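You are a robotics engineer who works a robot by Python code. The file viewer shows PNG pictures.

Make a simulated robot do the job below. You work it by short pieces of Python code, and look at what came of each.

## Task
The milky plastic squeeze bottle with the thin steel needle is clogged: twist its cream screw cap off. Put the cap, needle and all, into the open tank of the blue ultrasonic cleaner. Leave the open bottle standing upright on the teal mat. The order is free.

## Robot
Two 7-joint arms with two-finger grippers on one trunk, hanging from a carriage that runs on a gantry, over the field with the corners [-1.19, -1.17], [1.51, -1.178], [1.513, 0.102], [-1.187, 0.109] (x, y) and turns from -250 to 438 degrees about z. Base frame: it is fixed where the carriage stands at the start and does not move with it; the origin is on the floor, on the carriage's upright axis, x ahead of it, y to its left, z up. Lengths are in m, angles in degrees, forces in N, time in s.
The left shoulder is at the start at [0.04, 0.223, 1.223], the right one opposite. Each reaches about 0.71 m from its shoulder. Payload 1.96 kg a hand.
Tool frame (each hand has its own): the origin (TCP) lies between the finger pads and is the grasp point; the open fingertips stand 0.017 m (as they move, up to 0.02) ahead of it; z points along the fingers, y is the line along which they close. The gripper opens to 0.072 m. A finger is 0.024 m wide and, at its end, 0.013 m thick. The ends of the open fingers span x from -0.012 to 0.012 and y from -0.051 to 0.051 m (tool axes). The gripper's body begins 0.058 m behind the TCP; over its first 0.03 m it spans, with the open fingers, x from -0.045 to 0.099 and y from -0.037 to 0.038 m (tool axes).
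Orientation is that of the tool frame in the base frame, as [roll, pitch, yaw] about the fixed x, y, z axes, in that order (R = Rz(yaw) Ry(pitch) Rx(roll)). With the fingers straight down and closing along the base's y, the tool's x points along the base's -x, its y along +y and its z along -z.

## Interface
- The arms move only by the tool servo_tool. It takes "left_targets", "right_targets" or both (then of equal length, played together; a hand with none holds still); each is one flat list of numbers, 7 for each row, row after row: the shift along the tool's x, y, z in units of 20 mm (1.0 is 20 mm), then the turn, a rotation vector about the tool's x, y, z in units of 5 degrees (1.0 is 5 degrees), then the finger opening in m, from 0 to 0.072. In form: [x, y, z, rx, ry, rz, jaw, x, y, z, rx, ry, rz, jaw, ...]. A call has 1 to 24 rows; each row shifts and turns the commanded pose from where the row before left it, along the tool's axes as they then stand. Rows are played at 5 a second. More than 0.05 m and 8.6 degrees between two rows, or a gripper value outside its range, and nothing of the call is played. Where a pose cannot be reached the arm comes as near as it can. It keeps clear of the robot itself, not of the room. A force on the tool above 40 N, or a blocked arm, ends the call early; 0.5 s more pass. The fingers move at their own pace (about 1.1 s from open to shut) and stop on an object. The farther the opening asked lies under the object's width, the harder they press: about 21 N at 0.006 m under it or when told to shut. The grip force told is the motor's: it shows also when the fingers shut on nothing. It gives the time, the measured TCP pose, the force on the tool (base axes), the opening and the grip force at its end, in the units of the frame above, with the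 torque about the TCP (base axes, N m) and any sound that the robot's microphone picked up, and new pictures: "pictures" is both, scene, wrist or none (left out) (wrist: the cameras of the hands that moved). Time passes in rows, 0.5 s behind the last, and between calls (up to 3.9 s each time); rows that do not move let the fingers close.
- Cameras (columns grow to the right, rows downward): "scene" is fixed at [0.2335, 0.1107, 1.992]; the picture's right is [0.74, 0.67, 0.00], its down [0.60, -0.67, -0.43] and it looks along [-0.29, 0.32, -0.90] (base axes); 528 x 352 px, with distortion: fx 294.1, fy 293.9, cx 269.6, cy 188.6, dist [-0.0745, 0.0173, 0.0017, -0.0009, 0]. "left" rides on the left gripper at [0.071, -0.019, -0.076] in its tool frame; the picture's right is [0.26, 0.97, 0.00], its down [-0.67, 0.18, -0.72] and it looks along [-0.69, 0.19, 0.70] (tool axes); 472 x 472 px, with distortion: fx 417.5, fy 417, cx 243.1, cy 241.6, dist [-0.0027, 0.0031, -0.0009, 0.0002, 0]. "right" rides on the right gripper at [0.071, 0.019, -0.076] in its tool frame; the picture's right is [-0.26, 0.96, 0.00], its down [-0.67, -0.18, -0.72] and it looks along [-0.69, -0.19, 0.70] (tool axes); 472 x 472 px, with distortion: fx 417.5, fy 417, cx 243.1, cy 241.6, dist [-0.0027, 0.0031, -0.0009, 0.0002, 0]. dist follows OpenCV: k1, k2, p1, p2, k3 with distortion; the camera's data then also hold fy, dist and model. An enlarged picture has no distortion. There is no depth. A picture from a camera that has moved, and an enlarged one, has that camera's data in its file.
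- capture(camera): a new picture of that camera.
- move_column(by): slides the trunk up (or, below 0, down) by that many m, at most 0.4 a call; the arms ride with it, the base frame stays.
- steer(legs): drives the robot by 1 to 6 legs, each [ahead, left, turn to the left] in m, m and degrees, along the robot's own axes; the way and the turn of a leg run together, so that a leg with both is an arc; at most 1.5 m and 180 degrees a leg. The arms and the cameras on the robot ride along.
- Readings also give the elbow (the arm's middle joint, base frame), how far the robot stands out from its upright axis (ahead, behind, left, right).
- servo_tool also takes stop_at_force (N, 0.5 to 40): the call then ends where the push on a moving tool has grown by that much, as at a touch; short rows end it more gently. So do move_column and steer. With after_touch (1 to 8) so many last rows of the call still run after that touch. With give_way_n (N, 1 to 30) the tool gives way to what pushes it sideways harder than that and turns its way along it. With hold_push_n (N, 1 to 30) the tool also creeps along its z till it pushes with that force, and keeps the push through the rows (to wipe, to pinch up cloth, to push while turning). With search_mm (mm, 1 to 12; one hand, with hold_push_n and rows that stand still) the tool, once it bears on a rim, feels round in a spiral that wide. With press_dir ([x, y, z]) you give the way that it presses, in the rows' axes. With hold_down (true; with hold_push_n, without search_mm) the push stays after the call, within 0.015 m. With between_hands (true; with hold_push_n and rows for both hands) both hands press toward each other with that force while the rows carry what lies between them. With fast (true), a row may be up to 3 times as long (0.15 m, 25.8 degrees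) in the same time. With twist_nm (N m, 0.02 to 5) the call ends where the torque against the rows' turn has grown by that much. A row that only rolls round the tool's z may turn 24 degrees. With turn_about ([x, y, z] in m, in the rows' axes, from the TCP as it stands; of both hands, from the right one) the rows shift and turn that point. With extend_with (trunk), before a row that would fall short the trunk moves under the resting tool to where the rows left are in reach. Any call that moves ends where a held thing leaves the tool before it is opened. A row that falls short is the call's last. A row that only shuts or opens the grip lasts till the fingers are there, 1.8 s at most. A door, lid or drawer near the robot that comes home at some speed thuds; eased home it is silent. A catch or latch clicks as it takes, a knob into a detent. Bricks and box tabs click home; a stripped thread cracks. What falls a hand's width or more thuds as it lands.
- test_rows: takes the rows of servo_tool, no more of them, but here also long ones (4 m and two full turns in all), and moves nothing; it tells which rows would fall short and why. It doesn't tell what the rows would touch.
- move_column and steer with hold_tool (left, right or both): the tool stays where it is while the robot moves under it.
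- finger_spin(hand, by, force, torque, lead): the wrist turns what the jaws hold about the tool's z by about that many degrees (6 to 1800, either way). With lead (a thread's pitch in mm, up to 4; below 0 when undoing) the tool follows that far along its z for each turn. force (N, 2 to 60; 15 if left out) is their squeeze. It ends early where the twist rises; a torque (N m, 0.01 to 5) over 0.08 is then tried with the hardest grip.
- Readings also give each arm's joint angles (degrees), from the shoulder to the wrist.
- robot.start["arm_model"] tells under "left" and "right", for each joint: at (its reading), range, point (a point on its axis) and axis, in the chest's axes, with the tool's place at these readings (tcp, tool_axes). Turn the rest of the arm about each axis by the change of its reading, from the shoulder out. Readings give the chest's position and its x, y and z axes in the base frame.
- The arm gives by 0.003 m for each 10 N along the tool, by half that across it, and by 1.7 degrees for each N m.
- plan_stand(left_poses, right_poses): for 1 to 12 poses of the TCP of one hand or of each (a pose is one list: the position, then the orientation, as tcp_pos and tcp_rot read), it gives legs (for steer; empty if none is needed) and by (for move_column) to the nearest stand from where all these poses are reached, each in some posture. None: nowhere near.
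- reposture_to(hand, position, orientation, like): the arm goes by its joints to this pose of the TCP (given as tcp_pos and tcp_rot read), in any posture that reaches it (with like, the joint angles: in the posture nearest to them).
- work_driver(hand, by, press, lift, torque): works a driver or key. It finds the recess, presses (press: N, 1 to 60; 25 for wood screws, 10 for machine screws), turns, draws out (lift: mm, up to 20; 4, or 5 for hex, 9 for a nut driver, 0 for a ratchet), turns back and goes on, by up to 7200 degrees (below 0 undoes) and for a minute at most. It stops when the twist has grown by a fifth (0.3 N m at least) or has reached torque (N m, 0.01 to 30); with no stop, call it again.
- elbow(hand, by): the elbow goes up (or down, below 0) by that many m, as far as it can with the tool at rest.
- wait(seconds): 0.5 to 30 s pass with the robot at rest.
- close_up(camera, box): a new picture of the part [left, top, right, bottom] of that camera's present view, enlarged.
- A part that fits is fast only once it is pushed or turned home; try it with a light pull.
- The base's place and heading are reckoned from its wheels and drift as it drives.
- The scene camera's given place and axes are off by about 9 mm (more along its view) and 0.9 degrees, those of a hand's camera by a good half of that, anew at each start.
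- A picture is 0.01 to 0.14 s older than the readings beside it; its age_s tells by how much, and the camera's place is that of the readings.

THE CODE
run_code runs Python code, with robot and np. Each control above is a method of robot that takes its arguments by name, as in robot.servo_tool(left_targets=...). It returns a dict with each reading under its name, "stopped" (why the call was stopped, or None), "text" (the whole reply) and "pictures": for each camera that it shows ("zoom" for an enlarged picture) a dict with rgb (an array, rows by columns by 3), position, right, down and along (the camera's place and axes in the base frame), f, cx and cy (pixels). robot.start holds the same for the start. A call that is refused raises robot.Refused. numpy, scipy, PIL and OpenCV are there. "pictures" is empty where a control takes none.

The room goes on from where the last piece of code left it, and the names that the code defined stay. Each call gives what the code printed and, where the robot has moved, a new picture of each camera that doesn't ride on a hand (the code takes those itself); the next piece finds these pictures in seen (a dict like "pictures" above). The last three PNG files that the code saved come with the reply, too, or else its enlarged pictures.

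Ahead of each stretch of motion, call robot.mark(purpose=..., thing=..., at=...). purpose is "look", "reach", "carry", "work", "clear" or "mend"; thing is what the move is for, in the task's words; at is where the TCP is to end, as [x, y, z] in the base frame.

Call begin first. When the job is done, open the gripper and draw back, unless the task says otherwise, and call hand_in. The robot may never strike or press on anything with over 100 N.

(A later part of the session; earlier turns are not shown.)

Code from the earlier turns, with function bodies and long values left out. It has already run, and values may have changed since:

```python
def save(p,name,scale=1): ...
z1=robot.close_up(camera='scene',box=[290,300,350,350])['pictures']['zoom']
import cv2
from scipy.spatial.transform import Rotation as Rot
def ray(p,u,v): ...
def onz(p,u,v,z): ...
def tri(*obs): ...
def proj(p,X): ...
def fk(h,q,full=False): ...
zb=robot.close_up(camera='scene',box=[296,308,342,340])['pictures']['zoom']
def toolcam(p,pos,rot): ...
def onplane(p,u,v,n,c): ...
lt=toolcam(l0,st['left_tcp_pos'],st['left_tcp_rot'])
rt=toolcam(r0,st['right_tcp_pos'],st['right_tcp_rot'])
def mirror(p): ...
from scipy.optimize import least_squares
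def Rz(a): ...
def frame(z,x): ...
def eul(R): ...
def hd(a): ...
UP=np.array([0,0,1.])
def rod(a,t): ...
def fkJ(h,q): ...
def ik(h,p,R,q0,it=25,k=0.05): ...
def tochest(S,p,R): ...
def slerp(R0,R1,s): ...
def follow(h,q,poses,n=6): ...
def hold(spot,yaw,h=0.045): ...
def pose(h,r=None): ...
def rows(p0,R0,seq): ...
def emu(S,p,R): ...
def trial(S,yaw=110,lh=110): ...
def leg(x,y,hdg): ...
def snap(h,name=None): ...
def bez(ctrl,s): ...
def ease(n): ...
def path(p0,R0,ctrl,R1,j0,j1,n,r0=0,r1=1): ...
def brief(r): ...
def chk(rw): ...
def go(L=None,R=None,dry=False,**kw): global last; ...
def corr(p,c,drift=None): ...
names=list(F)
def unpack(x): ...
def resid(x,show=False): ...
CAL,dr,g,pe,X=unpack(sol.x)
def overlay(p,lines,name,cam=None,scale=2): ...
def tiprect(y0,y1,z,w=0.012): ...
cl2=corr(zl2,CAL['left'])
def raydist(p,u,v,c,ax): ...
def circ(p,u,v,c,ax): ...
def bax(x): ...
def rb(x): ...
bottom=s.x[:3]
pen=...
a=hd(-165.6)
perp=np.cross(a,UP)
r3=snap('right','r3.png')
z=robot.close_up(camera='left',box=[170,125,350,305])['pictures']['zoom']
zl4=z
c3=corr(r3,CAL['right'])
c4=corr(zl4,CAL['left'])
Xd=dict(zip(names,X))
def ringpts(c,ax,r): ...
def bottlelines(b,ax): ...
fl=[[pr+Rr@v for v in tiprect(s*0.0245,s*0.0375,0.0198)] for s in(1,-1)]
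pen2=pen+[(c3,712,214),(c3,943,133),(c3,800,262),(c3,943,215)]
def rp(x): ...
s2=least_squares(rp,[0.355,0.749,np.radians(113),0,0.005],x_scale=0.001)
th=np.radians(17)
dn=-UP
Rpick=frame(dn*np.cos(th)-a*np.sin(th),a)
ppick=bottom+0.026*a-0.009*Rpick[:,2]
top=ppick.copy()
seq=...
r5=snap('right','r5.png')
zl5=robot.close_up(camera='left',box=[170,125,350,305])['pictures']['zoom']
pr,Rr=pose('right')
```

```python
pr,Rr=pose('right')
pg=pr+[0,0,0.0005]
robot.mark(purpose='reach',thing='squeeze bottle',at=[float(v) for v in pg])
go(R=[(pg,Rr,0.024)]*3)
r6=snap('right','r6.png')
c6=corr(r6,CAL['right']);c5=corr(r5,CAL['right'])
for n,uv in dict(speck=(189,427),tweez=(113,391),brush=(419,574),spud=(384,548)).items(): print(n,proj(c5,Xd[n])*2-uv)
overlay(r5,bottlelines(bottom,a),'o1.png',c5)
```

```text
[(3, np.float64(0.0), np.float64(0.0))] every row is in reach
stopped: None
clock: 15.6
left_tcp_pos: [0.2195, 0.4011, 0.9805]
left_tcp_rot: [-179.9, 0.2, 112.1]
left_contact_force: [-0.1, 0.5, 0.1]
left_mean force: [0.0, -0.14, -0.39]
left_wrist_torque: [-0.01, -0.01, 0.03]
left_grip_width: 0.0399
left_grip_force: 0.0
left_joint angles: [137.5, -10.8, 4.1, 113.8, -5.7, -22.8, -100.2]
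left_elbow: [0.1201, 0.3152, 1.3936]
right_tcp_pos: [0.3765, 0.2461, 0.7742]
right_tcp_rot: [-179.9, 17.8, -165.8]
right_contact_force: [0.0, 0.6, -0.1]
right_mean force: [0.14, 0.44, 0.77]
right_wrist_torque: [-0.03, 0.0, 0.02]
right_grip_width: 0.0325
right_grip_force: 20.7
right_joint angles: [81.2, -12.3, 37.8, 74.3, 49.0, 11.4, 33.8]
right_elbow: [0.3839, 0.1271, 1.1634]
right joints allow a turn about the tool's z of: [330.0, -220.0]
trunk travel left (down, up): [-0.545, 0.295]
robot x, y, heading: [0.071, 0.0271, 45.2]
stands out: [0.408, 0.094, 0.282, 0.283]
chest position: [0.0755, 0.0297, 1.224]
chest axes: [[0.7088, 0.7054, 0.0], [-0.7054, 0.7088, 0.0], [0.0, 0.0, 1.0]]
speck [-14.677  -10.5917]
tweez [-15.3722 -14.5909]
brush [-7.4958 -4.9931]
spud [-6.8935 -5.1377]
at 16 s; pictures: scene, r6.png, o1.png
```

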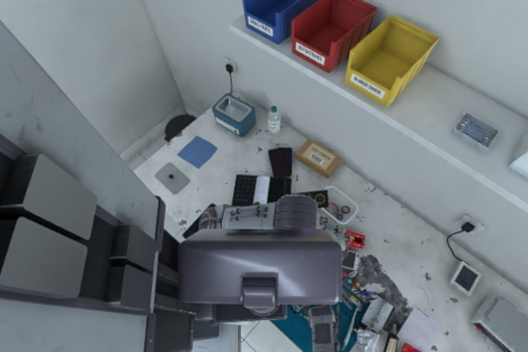

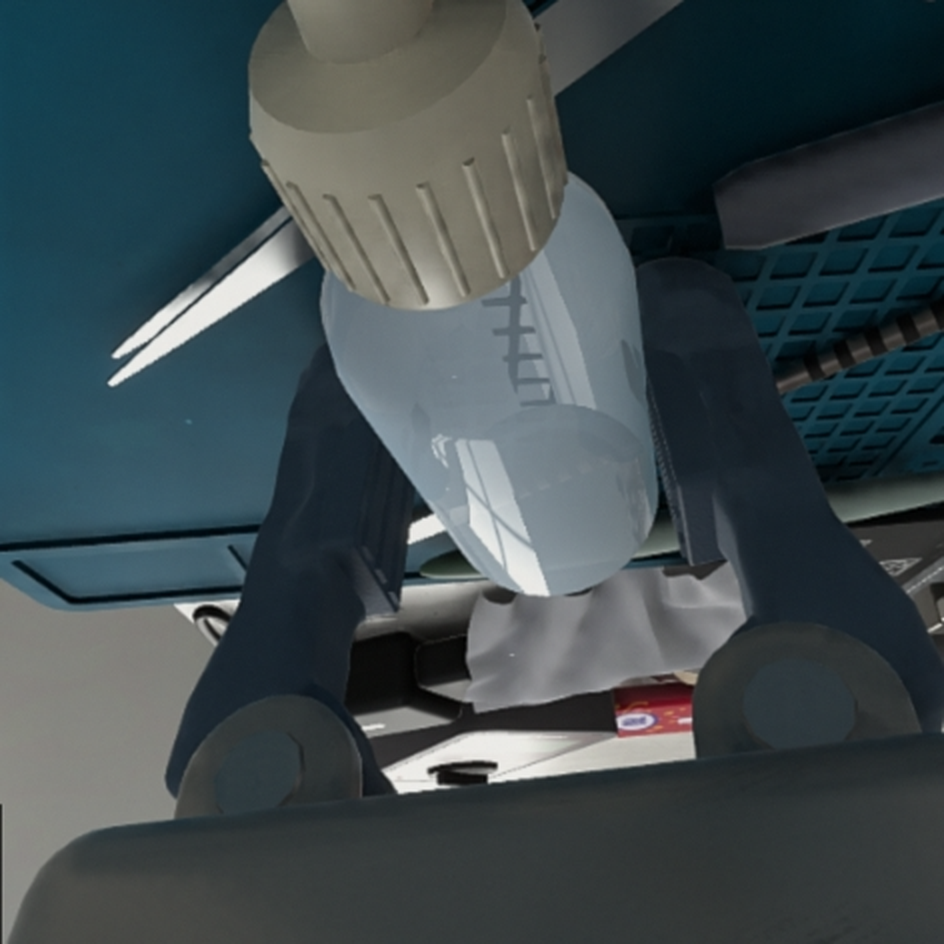

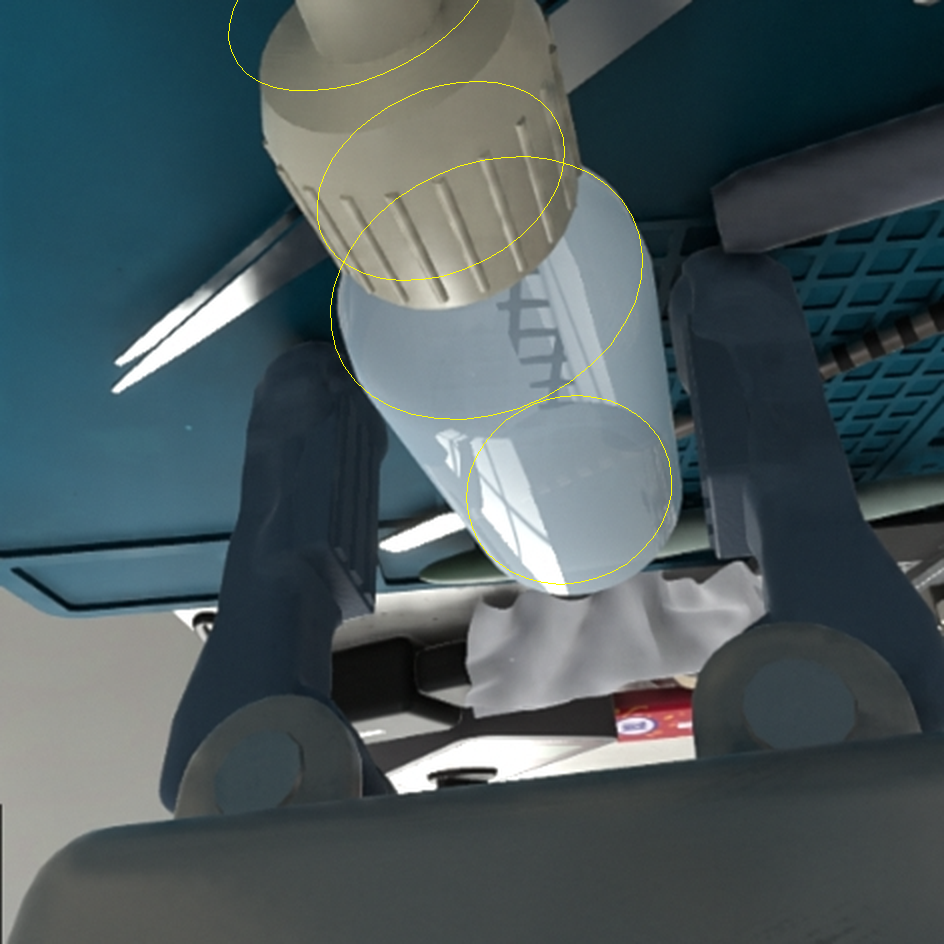

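```python
RT=corr(rt,CAL['right']);LT=corr(lt,CAL['left'])
bodyp=[(337,372),(485,565),(635,270),(656,470)]
botp=[(550,597),(610,581),(648,535),(575,404)]
capb=[(425,309),(365,298),(500,285),(550,235)]
capt=[(335,133),(275,119),(430,103),(490,50),(250,75)]
def rb2(x):
    ax=bax(x);c=x[:3]
    return [raydist(RT,*o,c,ax)[0]-0.0179 for o in bodyp]+[circ(RT,*o,c,ax)-0.0174 for o in botp]+[circ(RT,*o,c+0.0705*ax,ax)-0.0124 for o in capb]+[circ(RT,*o,c+0.0897*ax,ax)-x[5] for o in capt]
s=least_squares(rb2,[-0.026,0,0.018,0,np.radians(-17),0.0108],x_scale=0.001);print(s.x,np.degrees(s.x[3:5]),s.fun)
bt=s.x[:3];at=bax(s.x);print('axis at x=0',bt-at*bt[0]/at[0],'h',-bt[0]/at[0])
pr,Rr=pose('right');print('world',pr+Rr@bt,Rr@at)
```

```text
[-0.0288 -0.0004  0.0191  0.0219 -0.3148  0.0106] [  1.2574 -18.0388] [ 0.     -0.0008 -0.0002 -0.0008  0.0009  0.0007 -0.0002  0.0007 -0.0001
 -0.0001 -0.0001 -0.0002  0.     -0.     -0.      0.0002 -0.0002]
axis at x=0 [-0.      0.0002  0.0097] h 0.030270869020562627
world [0.4088 0.2538 0.7648] [-0.9745 -0.2245  0.0042]
at 16 s; pictures: none, as the robot has not moved
```

```python
spot=np.array([0.305,0.193]);yaw=102;ZM=0.747
Bt=frame(at,[0,0,1.])   # bottle frame in tool: z axis, x = tool z
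Rh=frame(UP,hd(yaw))@Bt.T
b0=pr+Rr@bt;b1=np.array([*spot,ZM+0.012])
seq=[]
for s_ in ease(24):
    u=float(np.clip((s_-0.04)/0.94,0,1));R_=slerp(Rr,Rh,u)
    b=bez([b0,b0+[0,0,0.08],b1+[0,0,0.07],b1],s_);seq.append((b-R_@bt,R_,0.024))
hp=np.array([[-0.045,s1*0.02,z_] for s1 in(1,-1) for z_ in(-0.053,-0.088)]+[[0.099,0.02,-0.07],[-0.045,0,-0.17],[0,0.045,-0.17],[0,-0.045,-0.17]])
print([round(min((p+R_@v)[2] for v in hp),3) for p,R_,j in seq])
print([round((p+R_@bt)[2],3) for p,R_,j in seq])
ph=np.array([*spot,ZM])-Rh@bt;print(ph,eul(Rh))
robot.mark(purpose='carry',thing='squeeze bottle',at=[float(v) for v in ph])
go(R=seq)
r7=snap('right','r7.png');l7=snap('left','l7.png')
```

```text
[np.float64(0.815), np.float64(0.821), np.float64(0.833), np.float64(0.847), np.float64(0.862), np.float64(0.869), np.float64(0.873), np.float64(0.875), np.float64(0.875), np.float64(0.874), np.float64(0.871), np.float64(0.866), np.float64(0.859), np.float64(0.852), np.float64(0.843), np.float64(0.833), np.float64(0.823), np.float64(0.812), np.float64(0.802), np.float64(0.792), np.float64(0.783), np.float64(0.776), np.float64(0.769), np.float64(0.765)]
[np.float64(0.769), np.float64(0.774), np.float64(0.781), np.float64(0.787), np.float64(0.794), np.float64(0.8), np.float64(0.806), np.float64(0.811), np.float64(0.815), np.float64(0.817), np.float64(0.818), np.float64(0.818), np.float64(0.817), np.float64(0.814), np.float64(0.81), np.float64(0.805), np.float64(0.799), np.float64(0.793), np.float64(0.786), np.float64(0.779), np.float64(0.773), np.float64(0.768), np.float64(0.763), np.float64(0.759)]
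[0.3067 0.1839 0.7803] [176.1452 -71.9189 106.0544]
[(24, np.float64(0.009), np.float64(7.1))] every row is in reach
stopped: None
clock: 21.0
left_tcp_pos: [0.2193, 0.4011, 0.9804]
left_tcp_rot: [-179.9, 0.2, 112.1]
left_contact_force: [-0.2, 0.7, -0.1]
left_wrist_torque: [0.01, -0.02, -0.02]
left_grip_width: 0.0399
left_grip_force: 0.0
left_joint angles: [137.5, -10.8, 4.1, 113.8, -5.7, -22.8, -100.2]
left_elbow: [0.1201, 0.3152, 1.3936]
right_tcp_pos: [0.3073, 0.1849, 0.7914]
right_tcp_rot: [177.6, -72.1, 104.5]
right_contact_force: [0.1, -0.4, -0.9]
right_wrist_torque: [-0.01, 0.0, -0.01]
right_grip_width: 0.0325
right_grip_force: 20.6
right_joint angles: [37.6, 37.1, 55.4, 89.5, -47.5, -2.4, 47.0]
right_elbow: [0.4481, -0.1111, 1.0384]
right joints allow a turn about the tool's z of: [140.0, -240.0]
trunk travel left (down, up): [-0.545, 0.295]
robot x, y, heading: [0.071, 0.0271, 45.2]
stands out: [0.408, 0.094, 0.282, 0.436]
chest position: [0.0754, 0.0297, 1.224]
chest axes: [[0.7087, 0.7055, -0.0001], [-0.7055, 0.7087, 0.0], [0.0001, 0.0, 1.0]]
at 21 s; pictures: scene, r7.png, l7.png
```

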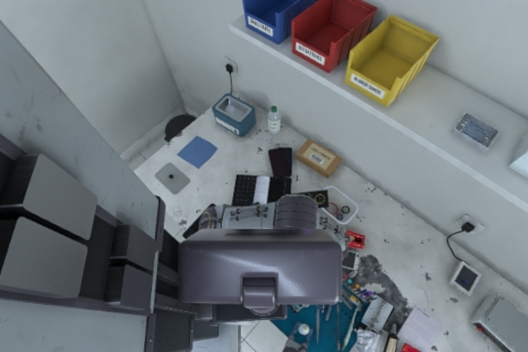

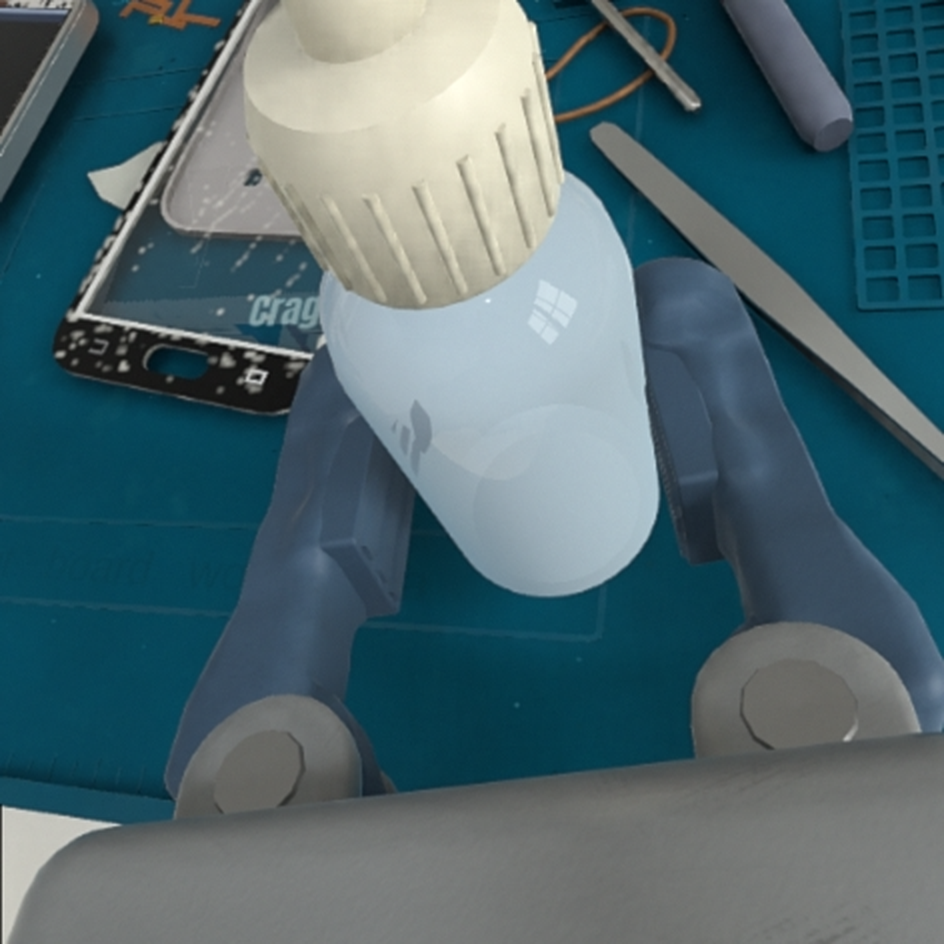

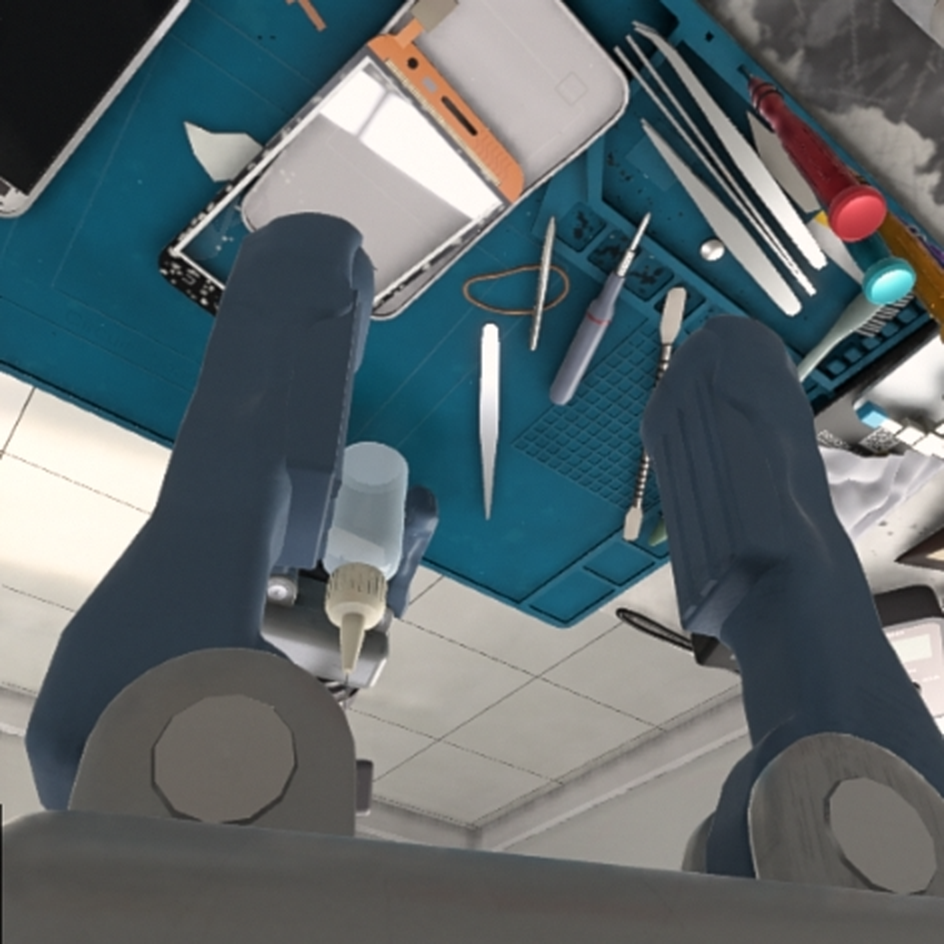

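```python
z=robot.close_up(camera='left',box=[110,212,260,362])['pictures']['zoom'];cz=corr(z,CAL['left'])
pr,Rr=pose('right');bw=pr+Rr@bt;aw=Rr@at;print(bw,aw)
overlay(z,bottlelines(bw,aw)+[[bw+0.116*aw],[bw+0.146*aw]],'o1.png',cz)
c7=corr(r7,CAL['right'])
for n,uv in dict(twb=(598,127),pin=(694,104),pen=(832,134)).items(): print(n,onz(c7,uv[0]/2,uv[1]/2,Xd[n][2])-Xd[n])
```

```text
[0.3053 0.194  0.7582] [ 0.0084 -0.001   1.    ]
twb [-0.0038  0.0118  0.    ]
pin [-0.0041  0.0141  0.    ]
pen [-0.0023  0.0127  0.    ]
at 21 s; pictures: o1.png
```

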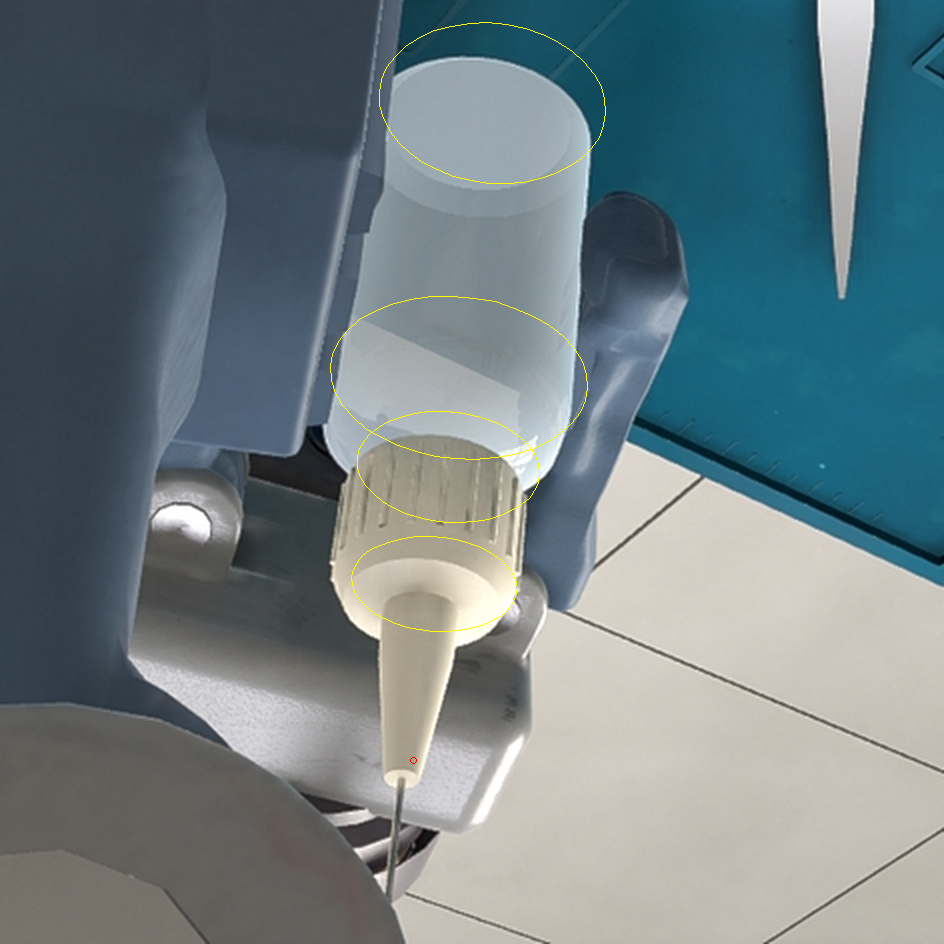

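```python
cL=corr(l7,CAL['left'])
MP={'twb':Xd['twb'],'pin':Xd['pin'],'pen':Xd['pen'],'rect':onz(cl2,65/2,600/2,0.7446),'grid':onz(cL,513/2,446/2,0.7455),'pick':onz(cL,185/2,123/2,0.745),'home':onz(cL,188/2,280/2,0.747)}
def pnp(cam,obs,w=0.004):
    def f(c):
        q=corr(cam,c);return np.r_[np.concatenate([(proj(q,MP[n])*2-uv)/2 for n,uv in obs.items()]),c[:3]/w,c[3:]/np.radians(1.0)]
    s=least_squares(f,np.zeros(6),x_scale=0.001);print('pnp res',s.fun.round(1));return corr(cam,s.x)
def handfrom(cam,T):
    C=np.column_stack([cam['right'],cam['down'],cam['along']]);Ct=np.column_stack([T['right'],T['down'],T['along']]);R=C@Ct.T
    return cam['position']-R@T['position'],R
q7=pnp(c7,dict(twb=(597,126),pin=(694,104),pen=(832,134),rect=(600,637),grid=(859,309),pick=(88,175),home=(177,361)))
p_,R_=handfrom(q7,RT);print(p_-pr,'bottom',p_+R_@bt,'axis',R_@at)
overlay(z,bottlelines(p_+R_@bt,R_@at)+[[p_+R_@(bt+0.116*at)]],'o1.png',cz)
```

```text
pnp res [  1.7  -2.4   2.3  -0.4  -1.4   1.4   4.1  -3.7  -1.8   1.2  11.3   1.3
 -15.9   3.    0.7  -5.3  -3.8  -8.9  -1.3   3. ]
[ 0.0047 -0.0036  0.0176] bottom [0.3092 0.1849 0.7748] axis [0.0307 0.1609 0.9865]
at 21 s; pictures: o1.png
```

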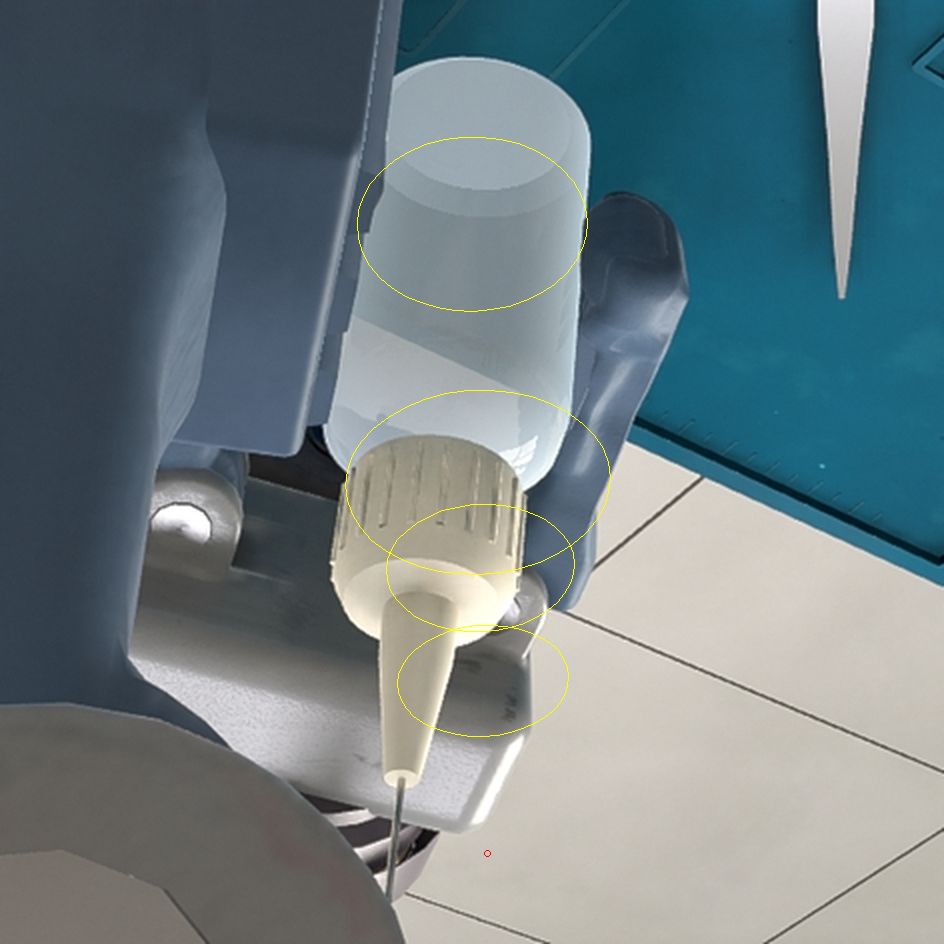

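```python
src=[onz(z1,u/2,v/2,Xd[n][2])[:2] for n,(u,v) in dict(tweez=(497,604),speck=(564,650),dark=(636,646),twb=(495,122),pin=(561,173),spud2=(767,69),brush=(836,707)).items()]
dst=[Xd[n][:2] for n in('tweez','speck','dark','twb','pin','spud2','brush')]
A_,_=cv2.estimateAffinePartial2D(np.array(src)*1000,np.array(dst)*1000,method=cv2.LMEDS);print(A_,(np.array(src)*1000@A_[:,:2].T+A_[:,2]-np.array(dst)*1000).round(1))
def sc(p,u,v,z_=0.7446): return np.r_[(A_[:,:2]@onz(p,u/2,v/2,z_)[:2]+A_[:,2]/1000),z_]
print(MP['rect'],sc(zb,137,586),MP['home'],sc(z1,116,62,0.747))
MP.update(rect=sc(zb,137,586),s1=sc(zb,38,591),s2=sc(zb,112,592),home=sc(z1,116,62,0.747))
for n in MP: print(n,proj(c7,MP[n])*2)
q7=pnp(c7,dict(twb=(597,126),pin=(694,104),pen=(832,134),rect=(600,637),grid=(859,309),pick=(88,175),home=(177,361),s1=(517,705),s2=(579,659)))
p_,R_=handfrom(q7,RT);print(p_-pr,'bottom',p_+R_@bt,'axis',R_@at)
overlay(z,bottlelines(p_+R_@bt,R_@at)+[[p_+R_@(bt+0.116*at)]],'o1.png',cz)
```

```text
[[  0.9858   0.0177 -27.6524]
 [ -0.0177   0.9858   6.3035]] [[-0.6 -0.3]
 [-0.2 -0.5]
 [-0.1 -0.3]
 [ 0.2 -0.3]
 [ 0.3  0.1]
 [ 0.3  0. ]
 [ 0.2  1.2]]
[0.3145 0.1653 0.7446] [0.3147 0.1648 0.7446] [0.193  0.2247 0.747 ] [0.2143 0.2234 0.747 ]
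twb [610.6683 163.2259]
pin [711.4274 148.0422]
pen [846.6309 178.8397]
rect [609.2879 682.7394]
grid [879.7162 347.0063]
pick [103.7894 208.0356]
home [190.3491 392.2114]
s1 [528.8217 748.4438]
s2 [591.5576 702.9464]
pnp res [-0.8 -1.1  1.   1.6 -0.7  1.3 -1.8  1.   1.6 -1.9 -0.7  0.4  0.7 -0.4
  0.6 -0.6  0.1 -0.1  0.3  0.4 -0.5 -2.   0.4  0.8]
[ 0.0028 -0.0064  0.0009] bottom [0.3083 0.1864 0.7587] axis [0.0039 0.0352 0.9994]
at 21 s; pictures: o1.png
```

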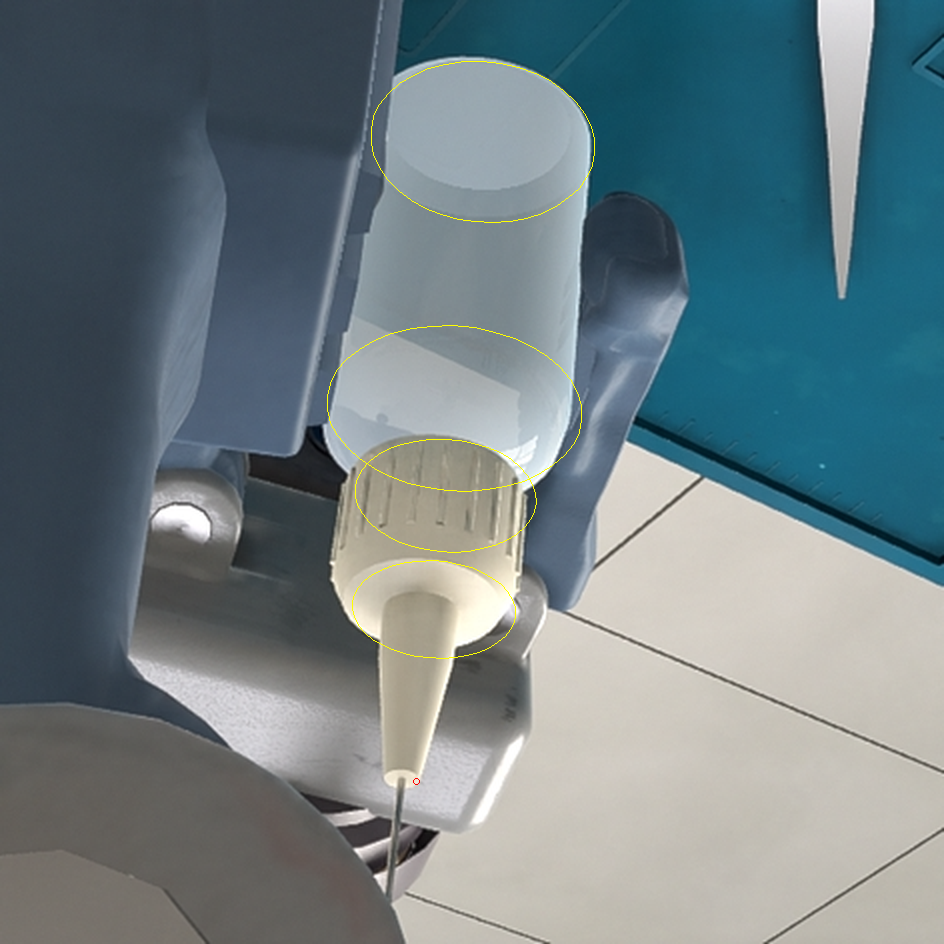

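```python
Rh=Rot.from_euler('x',1.0,degrees=True).as_matrix()@Rr
b1=bw+[0,0.005,-0.019];ph=b1-Rh@bt
robot.mark(purpose='carry',thing='squeeze bottle',at=[float(v) for v in ph+[0,0,0.005]])
go(R=path(pr,Rr,[ph+[0,0,0.014],ph+[0,0,0.007],ph],Rh,0.024,0.024,9,0,0.5),stop_at_force=3)
r8=snap('right','r8.png')
z=robot.close_up(camera='left',box=[110,205,260,355])['pictures']['zoom'];save(z,'z.png',2)
```

```text
[(9, np.float64(0.003), np.float64(0.3))] every row is in reach
stopped: stopped in row 7 (right hand): the force on the tool changed by as much as was asked; the commanded pose now lies on the row's line, as far along as the tool got
clock: 22.9
left_tcp_pos: [0.2194, 0.4013, 0.9803]
left_tcp_rot: [-179.9, 0.2, 112.1]
left_contact_force: [0.3, -0.2, 1.1]
left_wrist_torque: [0.01, 0.01, 0.0]
left_grip_width: 0.0399
left_grip_force: 0.1
left_joint angles: [137.5, -10.8, 4.1, 113.8, -5.7, -22.8, -100.2]
left_elbow: [0.1201, 0.3152, 1.3936]
right_tcp_pos: [0.3062, 0.1883, 0.7827]
right_tcp_rot: [176.6, -73.0, 105.4]
right_contact_force: [-0.7, -0.4, 1.4]
right_wrist_torque: [0.01, 0.01, 0.01]
right_grip_width: 0.0325
right_grip_force: 19.9
right_joint angles: [35.8, 34.8, 56.2, 84.7, -48.5, -4.1, 48.5]
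right_elbow: [0.4404, -0.1074, 1.032]
right joints allow a turn about the tool's z of: [170.0, -240.0]
trunk travel left (down, up): [-0.546, 0.294]
robot x, y, heading: [0.071, 0.0271, 45.2]
stands out: [0.408, 0.094, 0.282, 0.427]
chest position: [0.0755, 0.0298, 1.2239]
chest axes: [[0.7087, 0.7055, 0.0], [-0.7055, 0.7087, 0.0], [0.0, 0.0, 1.0]]
stopped in row 7 (right hand): the force on the tool changed by as much as was asked; the commanded pose now lies on the row's line, as far along as the tool got
at 23 s; pictures: scene, r8.png, z.png
```

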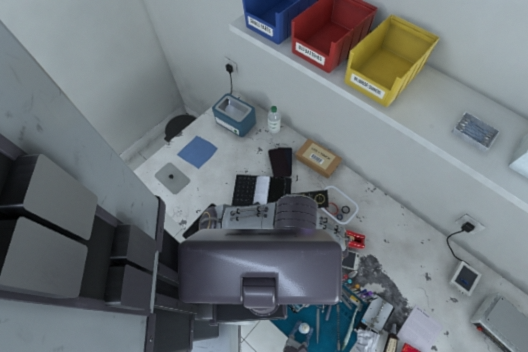

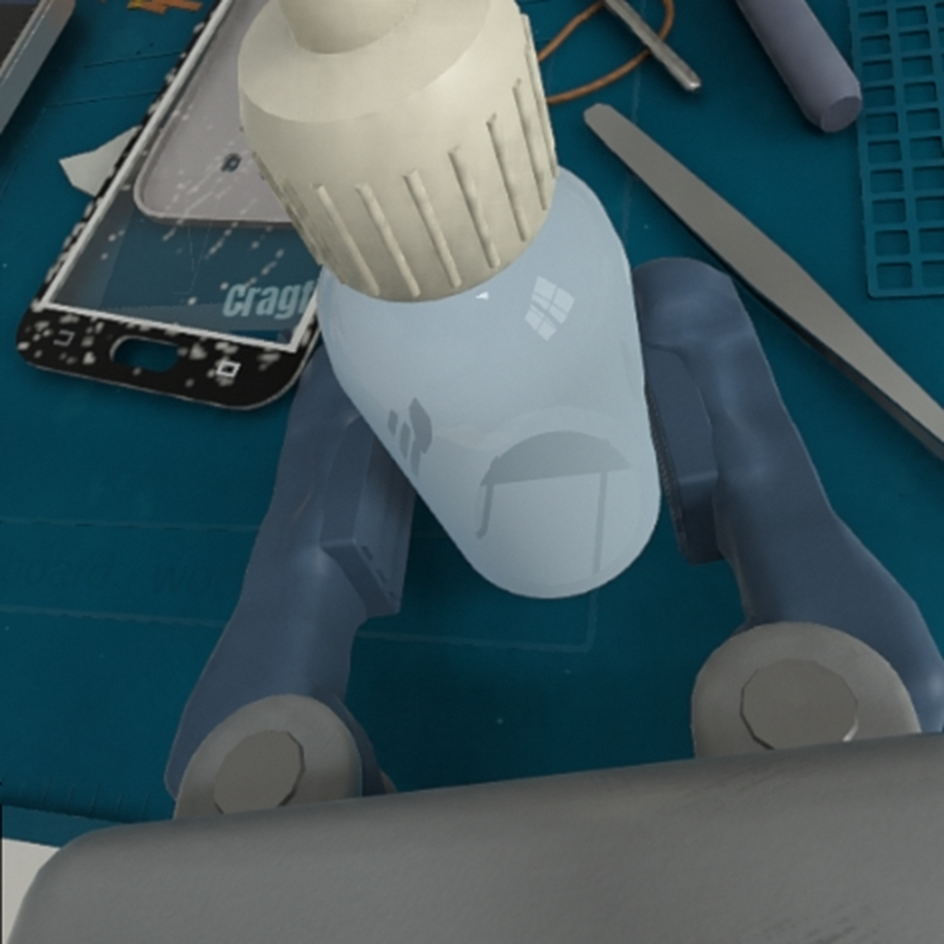

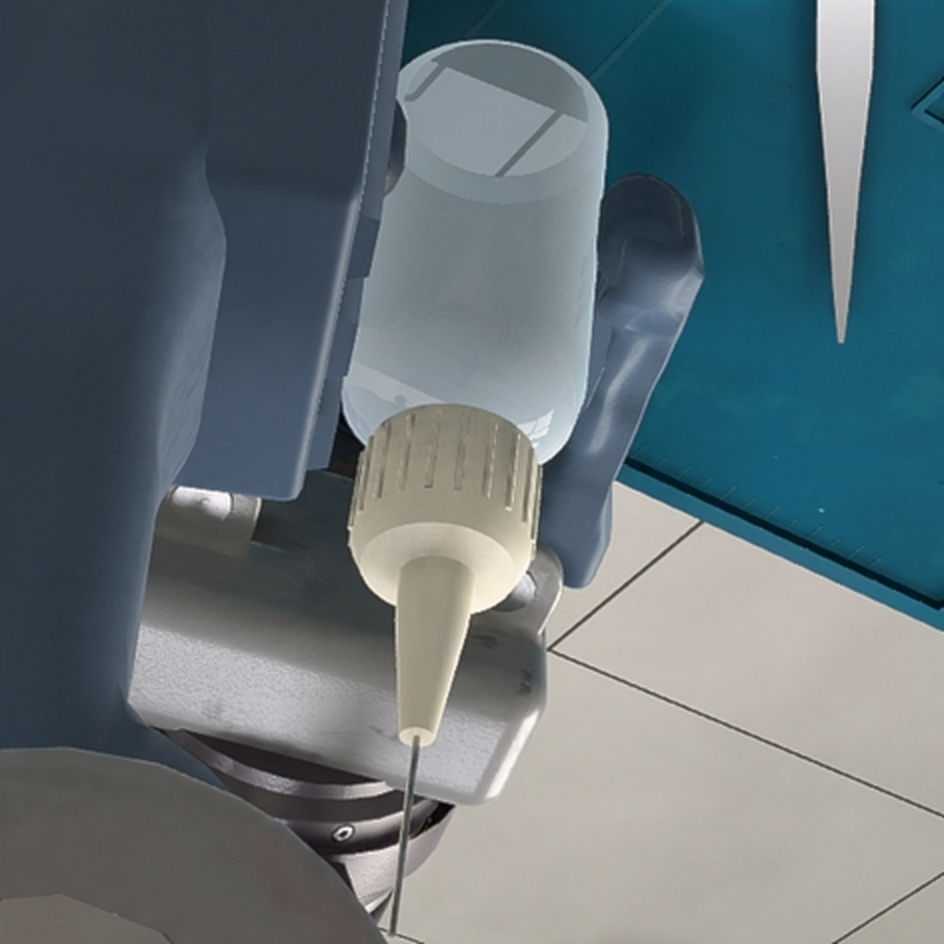

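```python
zl8=z;c8=corr(zl8,CAL['left'])
for zm in (0.7446,0.749): print(onz(c8,497/2,121/2,zm+0.001),onz(c8,417/2,737/2,zm+0.116),onz(c8,394/2,936/2,zm+0.146))
pr,Rr=pose('right');print(pr+Rr@bt,Rr@at)
pl,Rl=pose('left');Rc=frame(-UP,hd(100))
hov=np.array([0.3055,0.196,0.925])
robot.mark(purpose='reach',thing='cream screw cap',at=[0.3055,0.194,0.841])
go(L=path(pl,Rl,[[0.295,0.225,0.965],hov],Rc,0.04,0.04,12))
l9=snap('left','l9.png')
```

```text
[0.3081 0.1889 0.7456] [0.3085 0.1885 0.8606] [0.3075 0.1913 0.8906]
[0.3062 0.1927 0.75  ] [0.3054 0.1946 0.865 ] [0.3039 0.1985 0.895 ]
[0.3043 0.198  0.7496] [ 0.0074 -0.0175  0.9998]
[(12, np.float64(0.03), np.float64(1.3))] every row is in reach
stopped: None
clock: 25.8
left_tcp_pos: [0.3061, 0.1961, 0.9252]
left_tcp_rot: [179.8, 0.2, 100.1]
left_contact_force: [0.5, 0.2, -0.5]
left_wrist_torque: [0.03, 0.0, 0.02]
left_grip_width: 0.0399
left_grip_force: 0.0
left_joint angles: [113.7, -18.9, 52.0, 99.3, 41.6, -15.3, -97.6]
left_elbow: [0.1814, 0.3014, 1.3002]
right_tcp_pos: [0.3063, 0.1881, 0.7827]
right_tcp_rot: [176.6, -72.8, 105.4]
right_contact_force: [-0.3, -0.9, 0.3]
right_wrist_torque: [0.01, 0.02, -0.02]
right_grip_width: 0.0325
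right_grip_force: 20.2
right_joint angles: [35.8, 34.8, 56.2, 84.7, -48.4, -4.1, 48.5]
right_elbow: [0.4404, -0.1074, 1.032]
left joints allow a turn about the tool's z of: [80.0, -280.0]
trunk travel left (down, up): [-0.546, 0.294]
robot x, y, heading: [0.071, 0.0271, 45.2]
stands out: [0.331, 0.094, 0.287, 0.427]
chest position: [0.0754, 0.0298, 1.2241]
chest axes: [[0.7087, 0.7055, 0.0], [-0.7055, 0.7087, 0.0], [0.0, 0.0, 1.0]]
at 26 s; pictures: scene, l9.png
```

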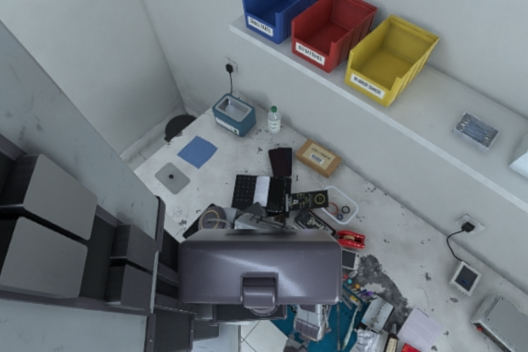

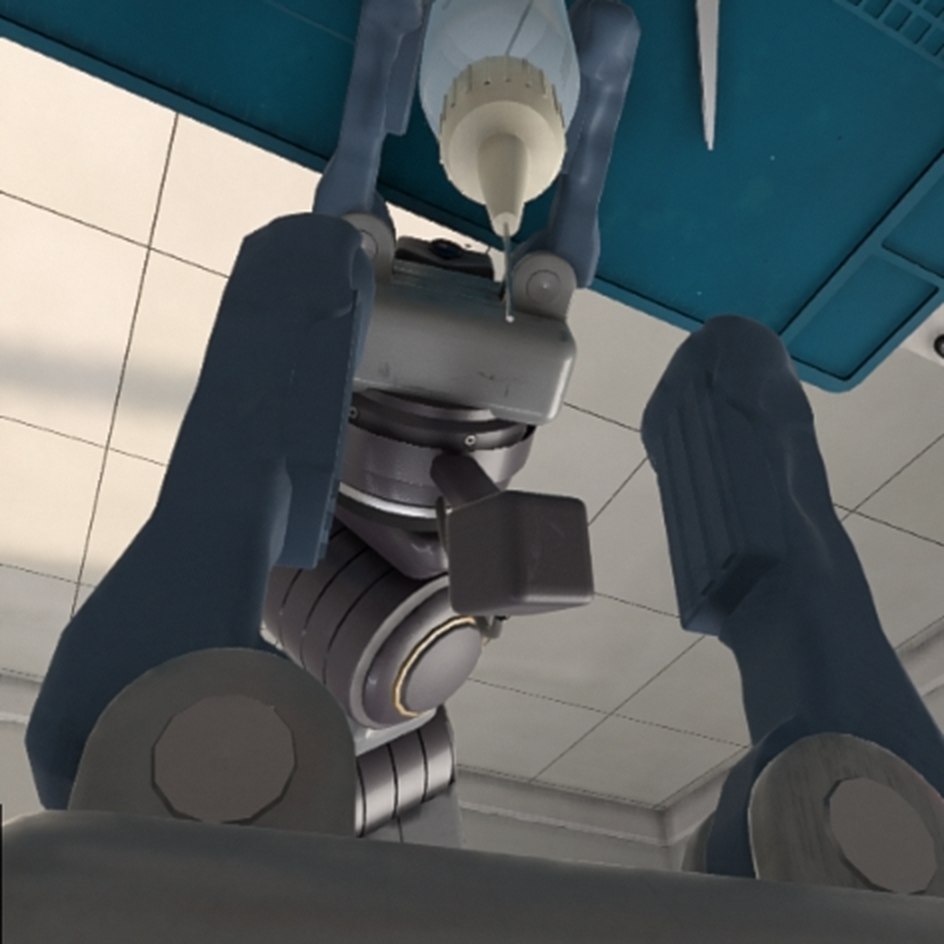

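```python
z9=robot.close_up(camera='left',box=[160,0,340,180])['pictures']['zoom'];c9=corr(l9,CAL['left'])
print('tip',tri((c8,394/2,936/2),(c9,510/2,318/2)));print('cone',tri((c8,417/2,737/2),(c9,506/2,224/2)))
print('tweez',tri((c8,841/2,343/2),(c9,710/2,149/2)),'speck',tri((cl2,480/2,716/2),(c9,773/2,157/2)),tri((c8,821/2,510/2),(c9,699/2,293/2)))
pr,Rr=pose('right');print('right cam',pr+Rr@RT['position'],pr+Rr@np.array([0.071,0.019,-0.076]))
for z_ in (0.88,0.89,0.9): print(z_,[onz(c9,u/2,v/2,z_) for u,v in[(507,491),(585,500),(594,602),(510,605)]])
save(z9,'z9.png',2)
```

```text
tip (array([0.3067, 0.1936, 0.8919]), [0.0004, 0.0004])
cone (array([0.3069, 0.1928, 0.8635]), [0.0005, 0.0005])
tweez (array([0.3796, 0.1862, 0.7529]), [0.0002, 0.0002]) speck (array([0.4006, 0.1907, 0.7474]), [0.0002, 0.0002]) (array([0.4088, 0.1418, 0.7475]), [0.0002, 0.0002])
right cam [0.3319 0.1389 0.8788] [0.3342 0.1413 0.8733]
0.88 [array([0.3286, 0.1497, 0.88  ]), array([0.3438, 0.154 , 0.88  ]), array([0.363, 0.125, 0.88 ]), array([0.3461, 0.1158, 0.88  ])]
0.89 [array([0.3237, 0.1591, 0.89  ]), array([0.3376, 0.163 , 0.89  ]), array([0.3551, 0.1366, 0.89  ]), array([0.3397, 0.1282, 0.89  ])]
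0.9 [array([0.3189, 0.1685, 0.9   ]), array([0.3314, 0.172 , 0.9   ]), array([0.3472, 0.1481, 0.9   ]), array([0.3333, 0.1406, 0.9   ])]
at 26 s; pictures: z9.png
```

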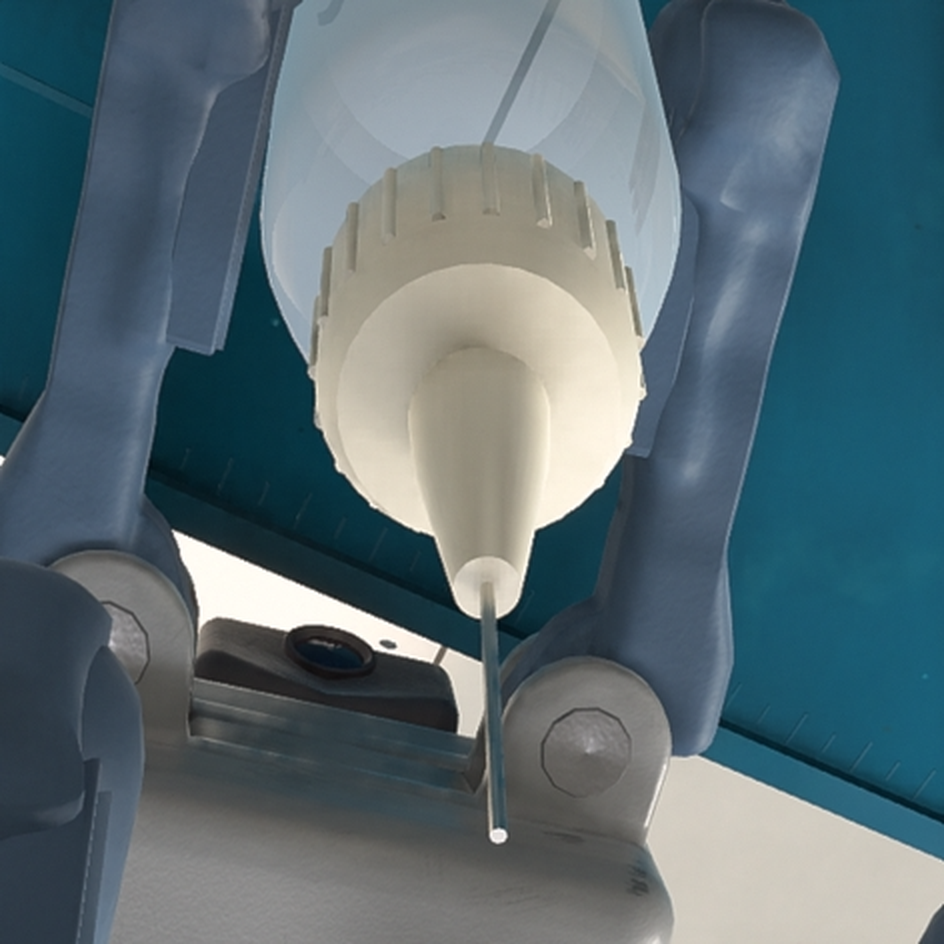

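```python
pl,Rl=pose('left');Rc=frame(-np.array([0,0.012,1.]),hd(100))
pc=np.array([0.307,0.1925,0.8405])
robot.mark(purpose='reach',thing='cream screw cap',at=[float(v) for v in pc])
go(L=path(pl,Rl,[pc+[0,0,0.04],pc],Rc,0.04,0.036,8),stop_at_force=3)
l10=snap('left','l10.png');r10=snap('right','r10.png')
```

```text
[(8, np.float64(0.014), np.float64(0.1))] every row is in reach
stopped: None
clock: 29.8
left_tcp_pos: [0.3064, 0.1923, 0.8405]
left_tcp_rot: [-179.8, 0.4, 100.0]
left_contact_force: [0.4, 0.0, -0.1]
left_wrist_torque: [-0.02, -0.04, 0.02]
left_grip_width: 0.0358
left_grip_force: 0.0
left_joint angles: [91.0, -18.8, 50.9, 84.9, 50.5, -4.5, -110.0]
left_elbow: [0.1907, 0.3056, 1.2113]
right_tcp_pos: [0.3064, 0.1881, 0.7827]
right_tcp_rot: [176.6, -72.8, 105.4]
right_contact_force: [0.1, 0.4, 0.1]
right_wrist_torque: [0.02, 0.0, -0.02]
right_grip_width: 0.0325
right_grip_force: 19.9
right_joint angles: [35.9, 34.9, 56.1, 85.0, -48.4, -4.0, 48.4]
right_elbow: [0.4404, -0.1074, 1.032]
left joints allow a turn about the tool's z of: [60.0, -300.0]
trunk travel left (down, up): [-0.546, 0.294]
robot x, y, heading: [0.071, 0.0271, 45.2]
stands out: [0.342, 0.094, 0.287, 0.428]
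chest position: [0.0755, 0.0298, 1.2235]
chest axes: [[0.7087, 0.7055, 0.0], [-0.7055, 0.7087, 0.0], [0.0, 0.0, 1.0]]
at 30 s; pictures: scene, l10.png, r10.png
```

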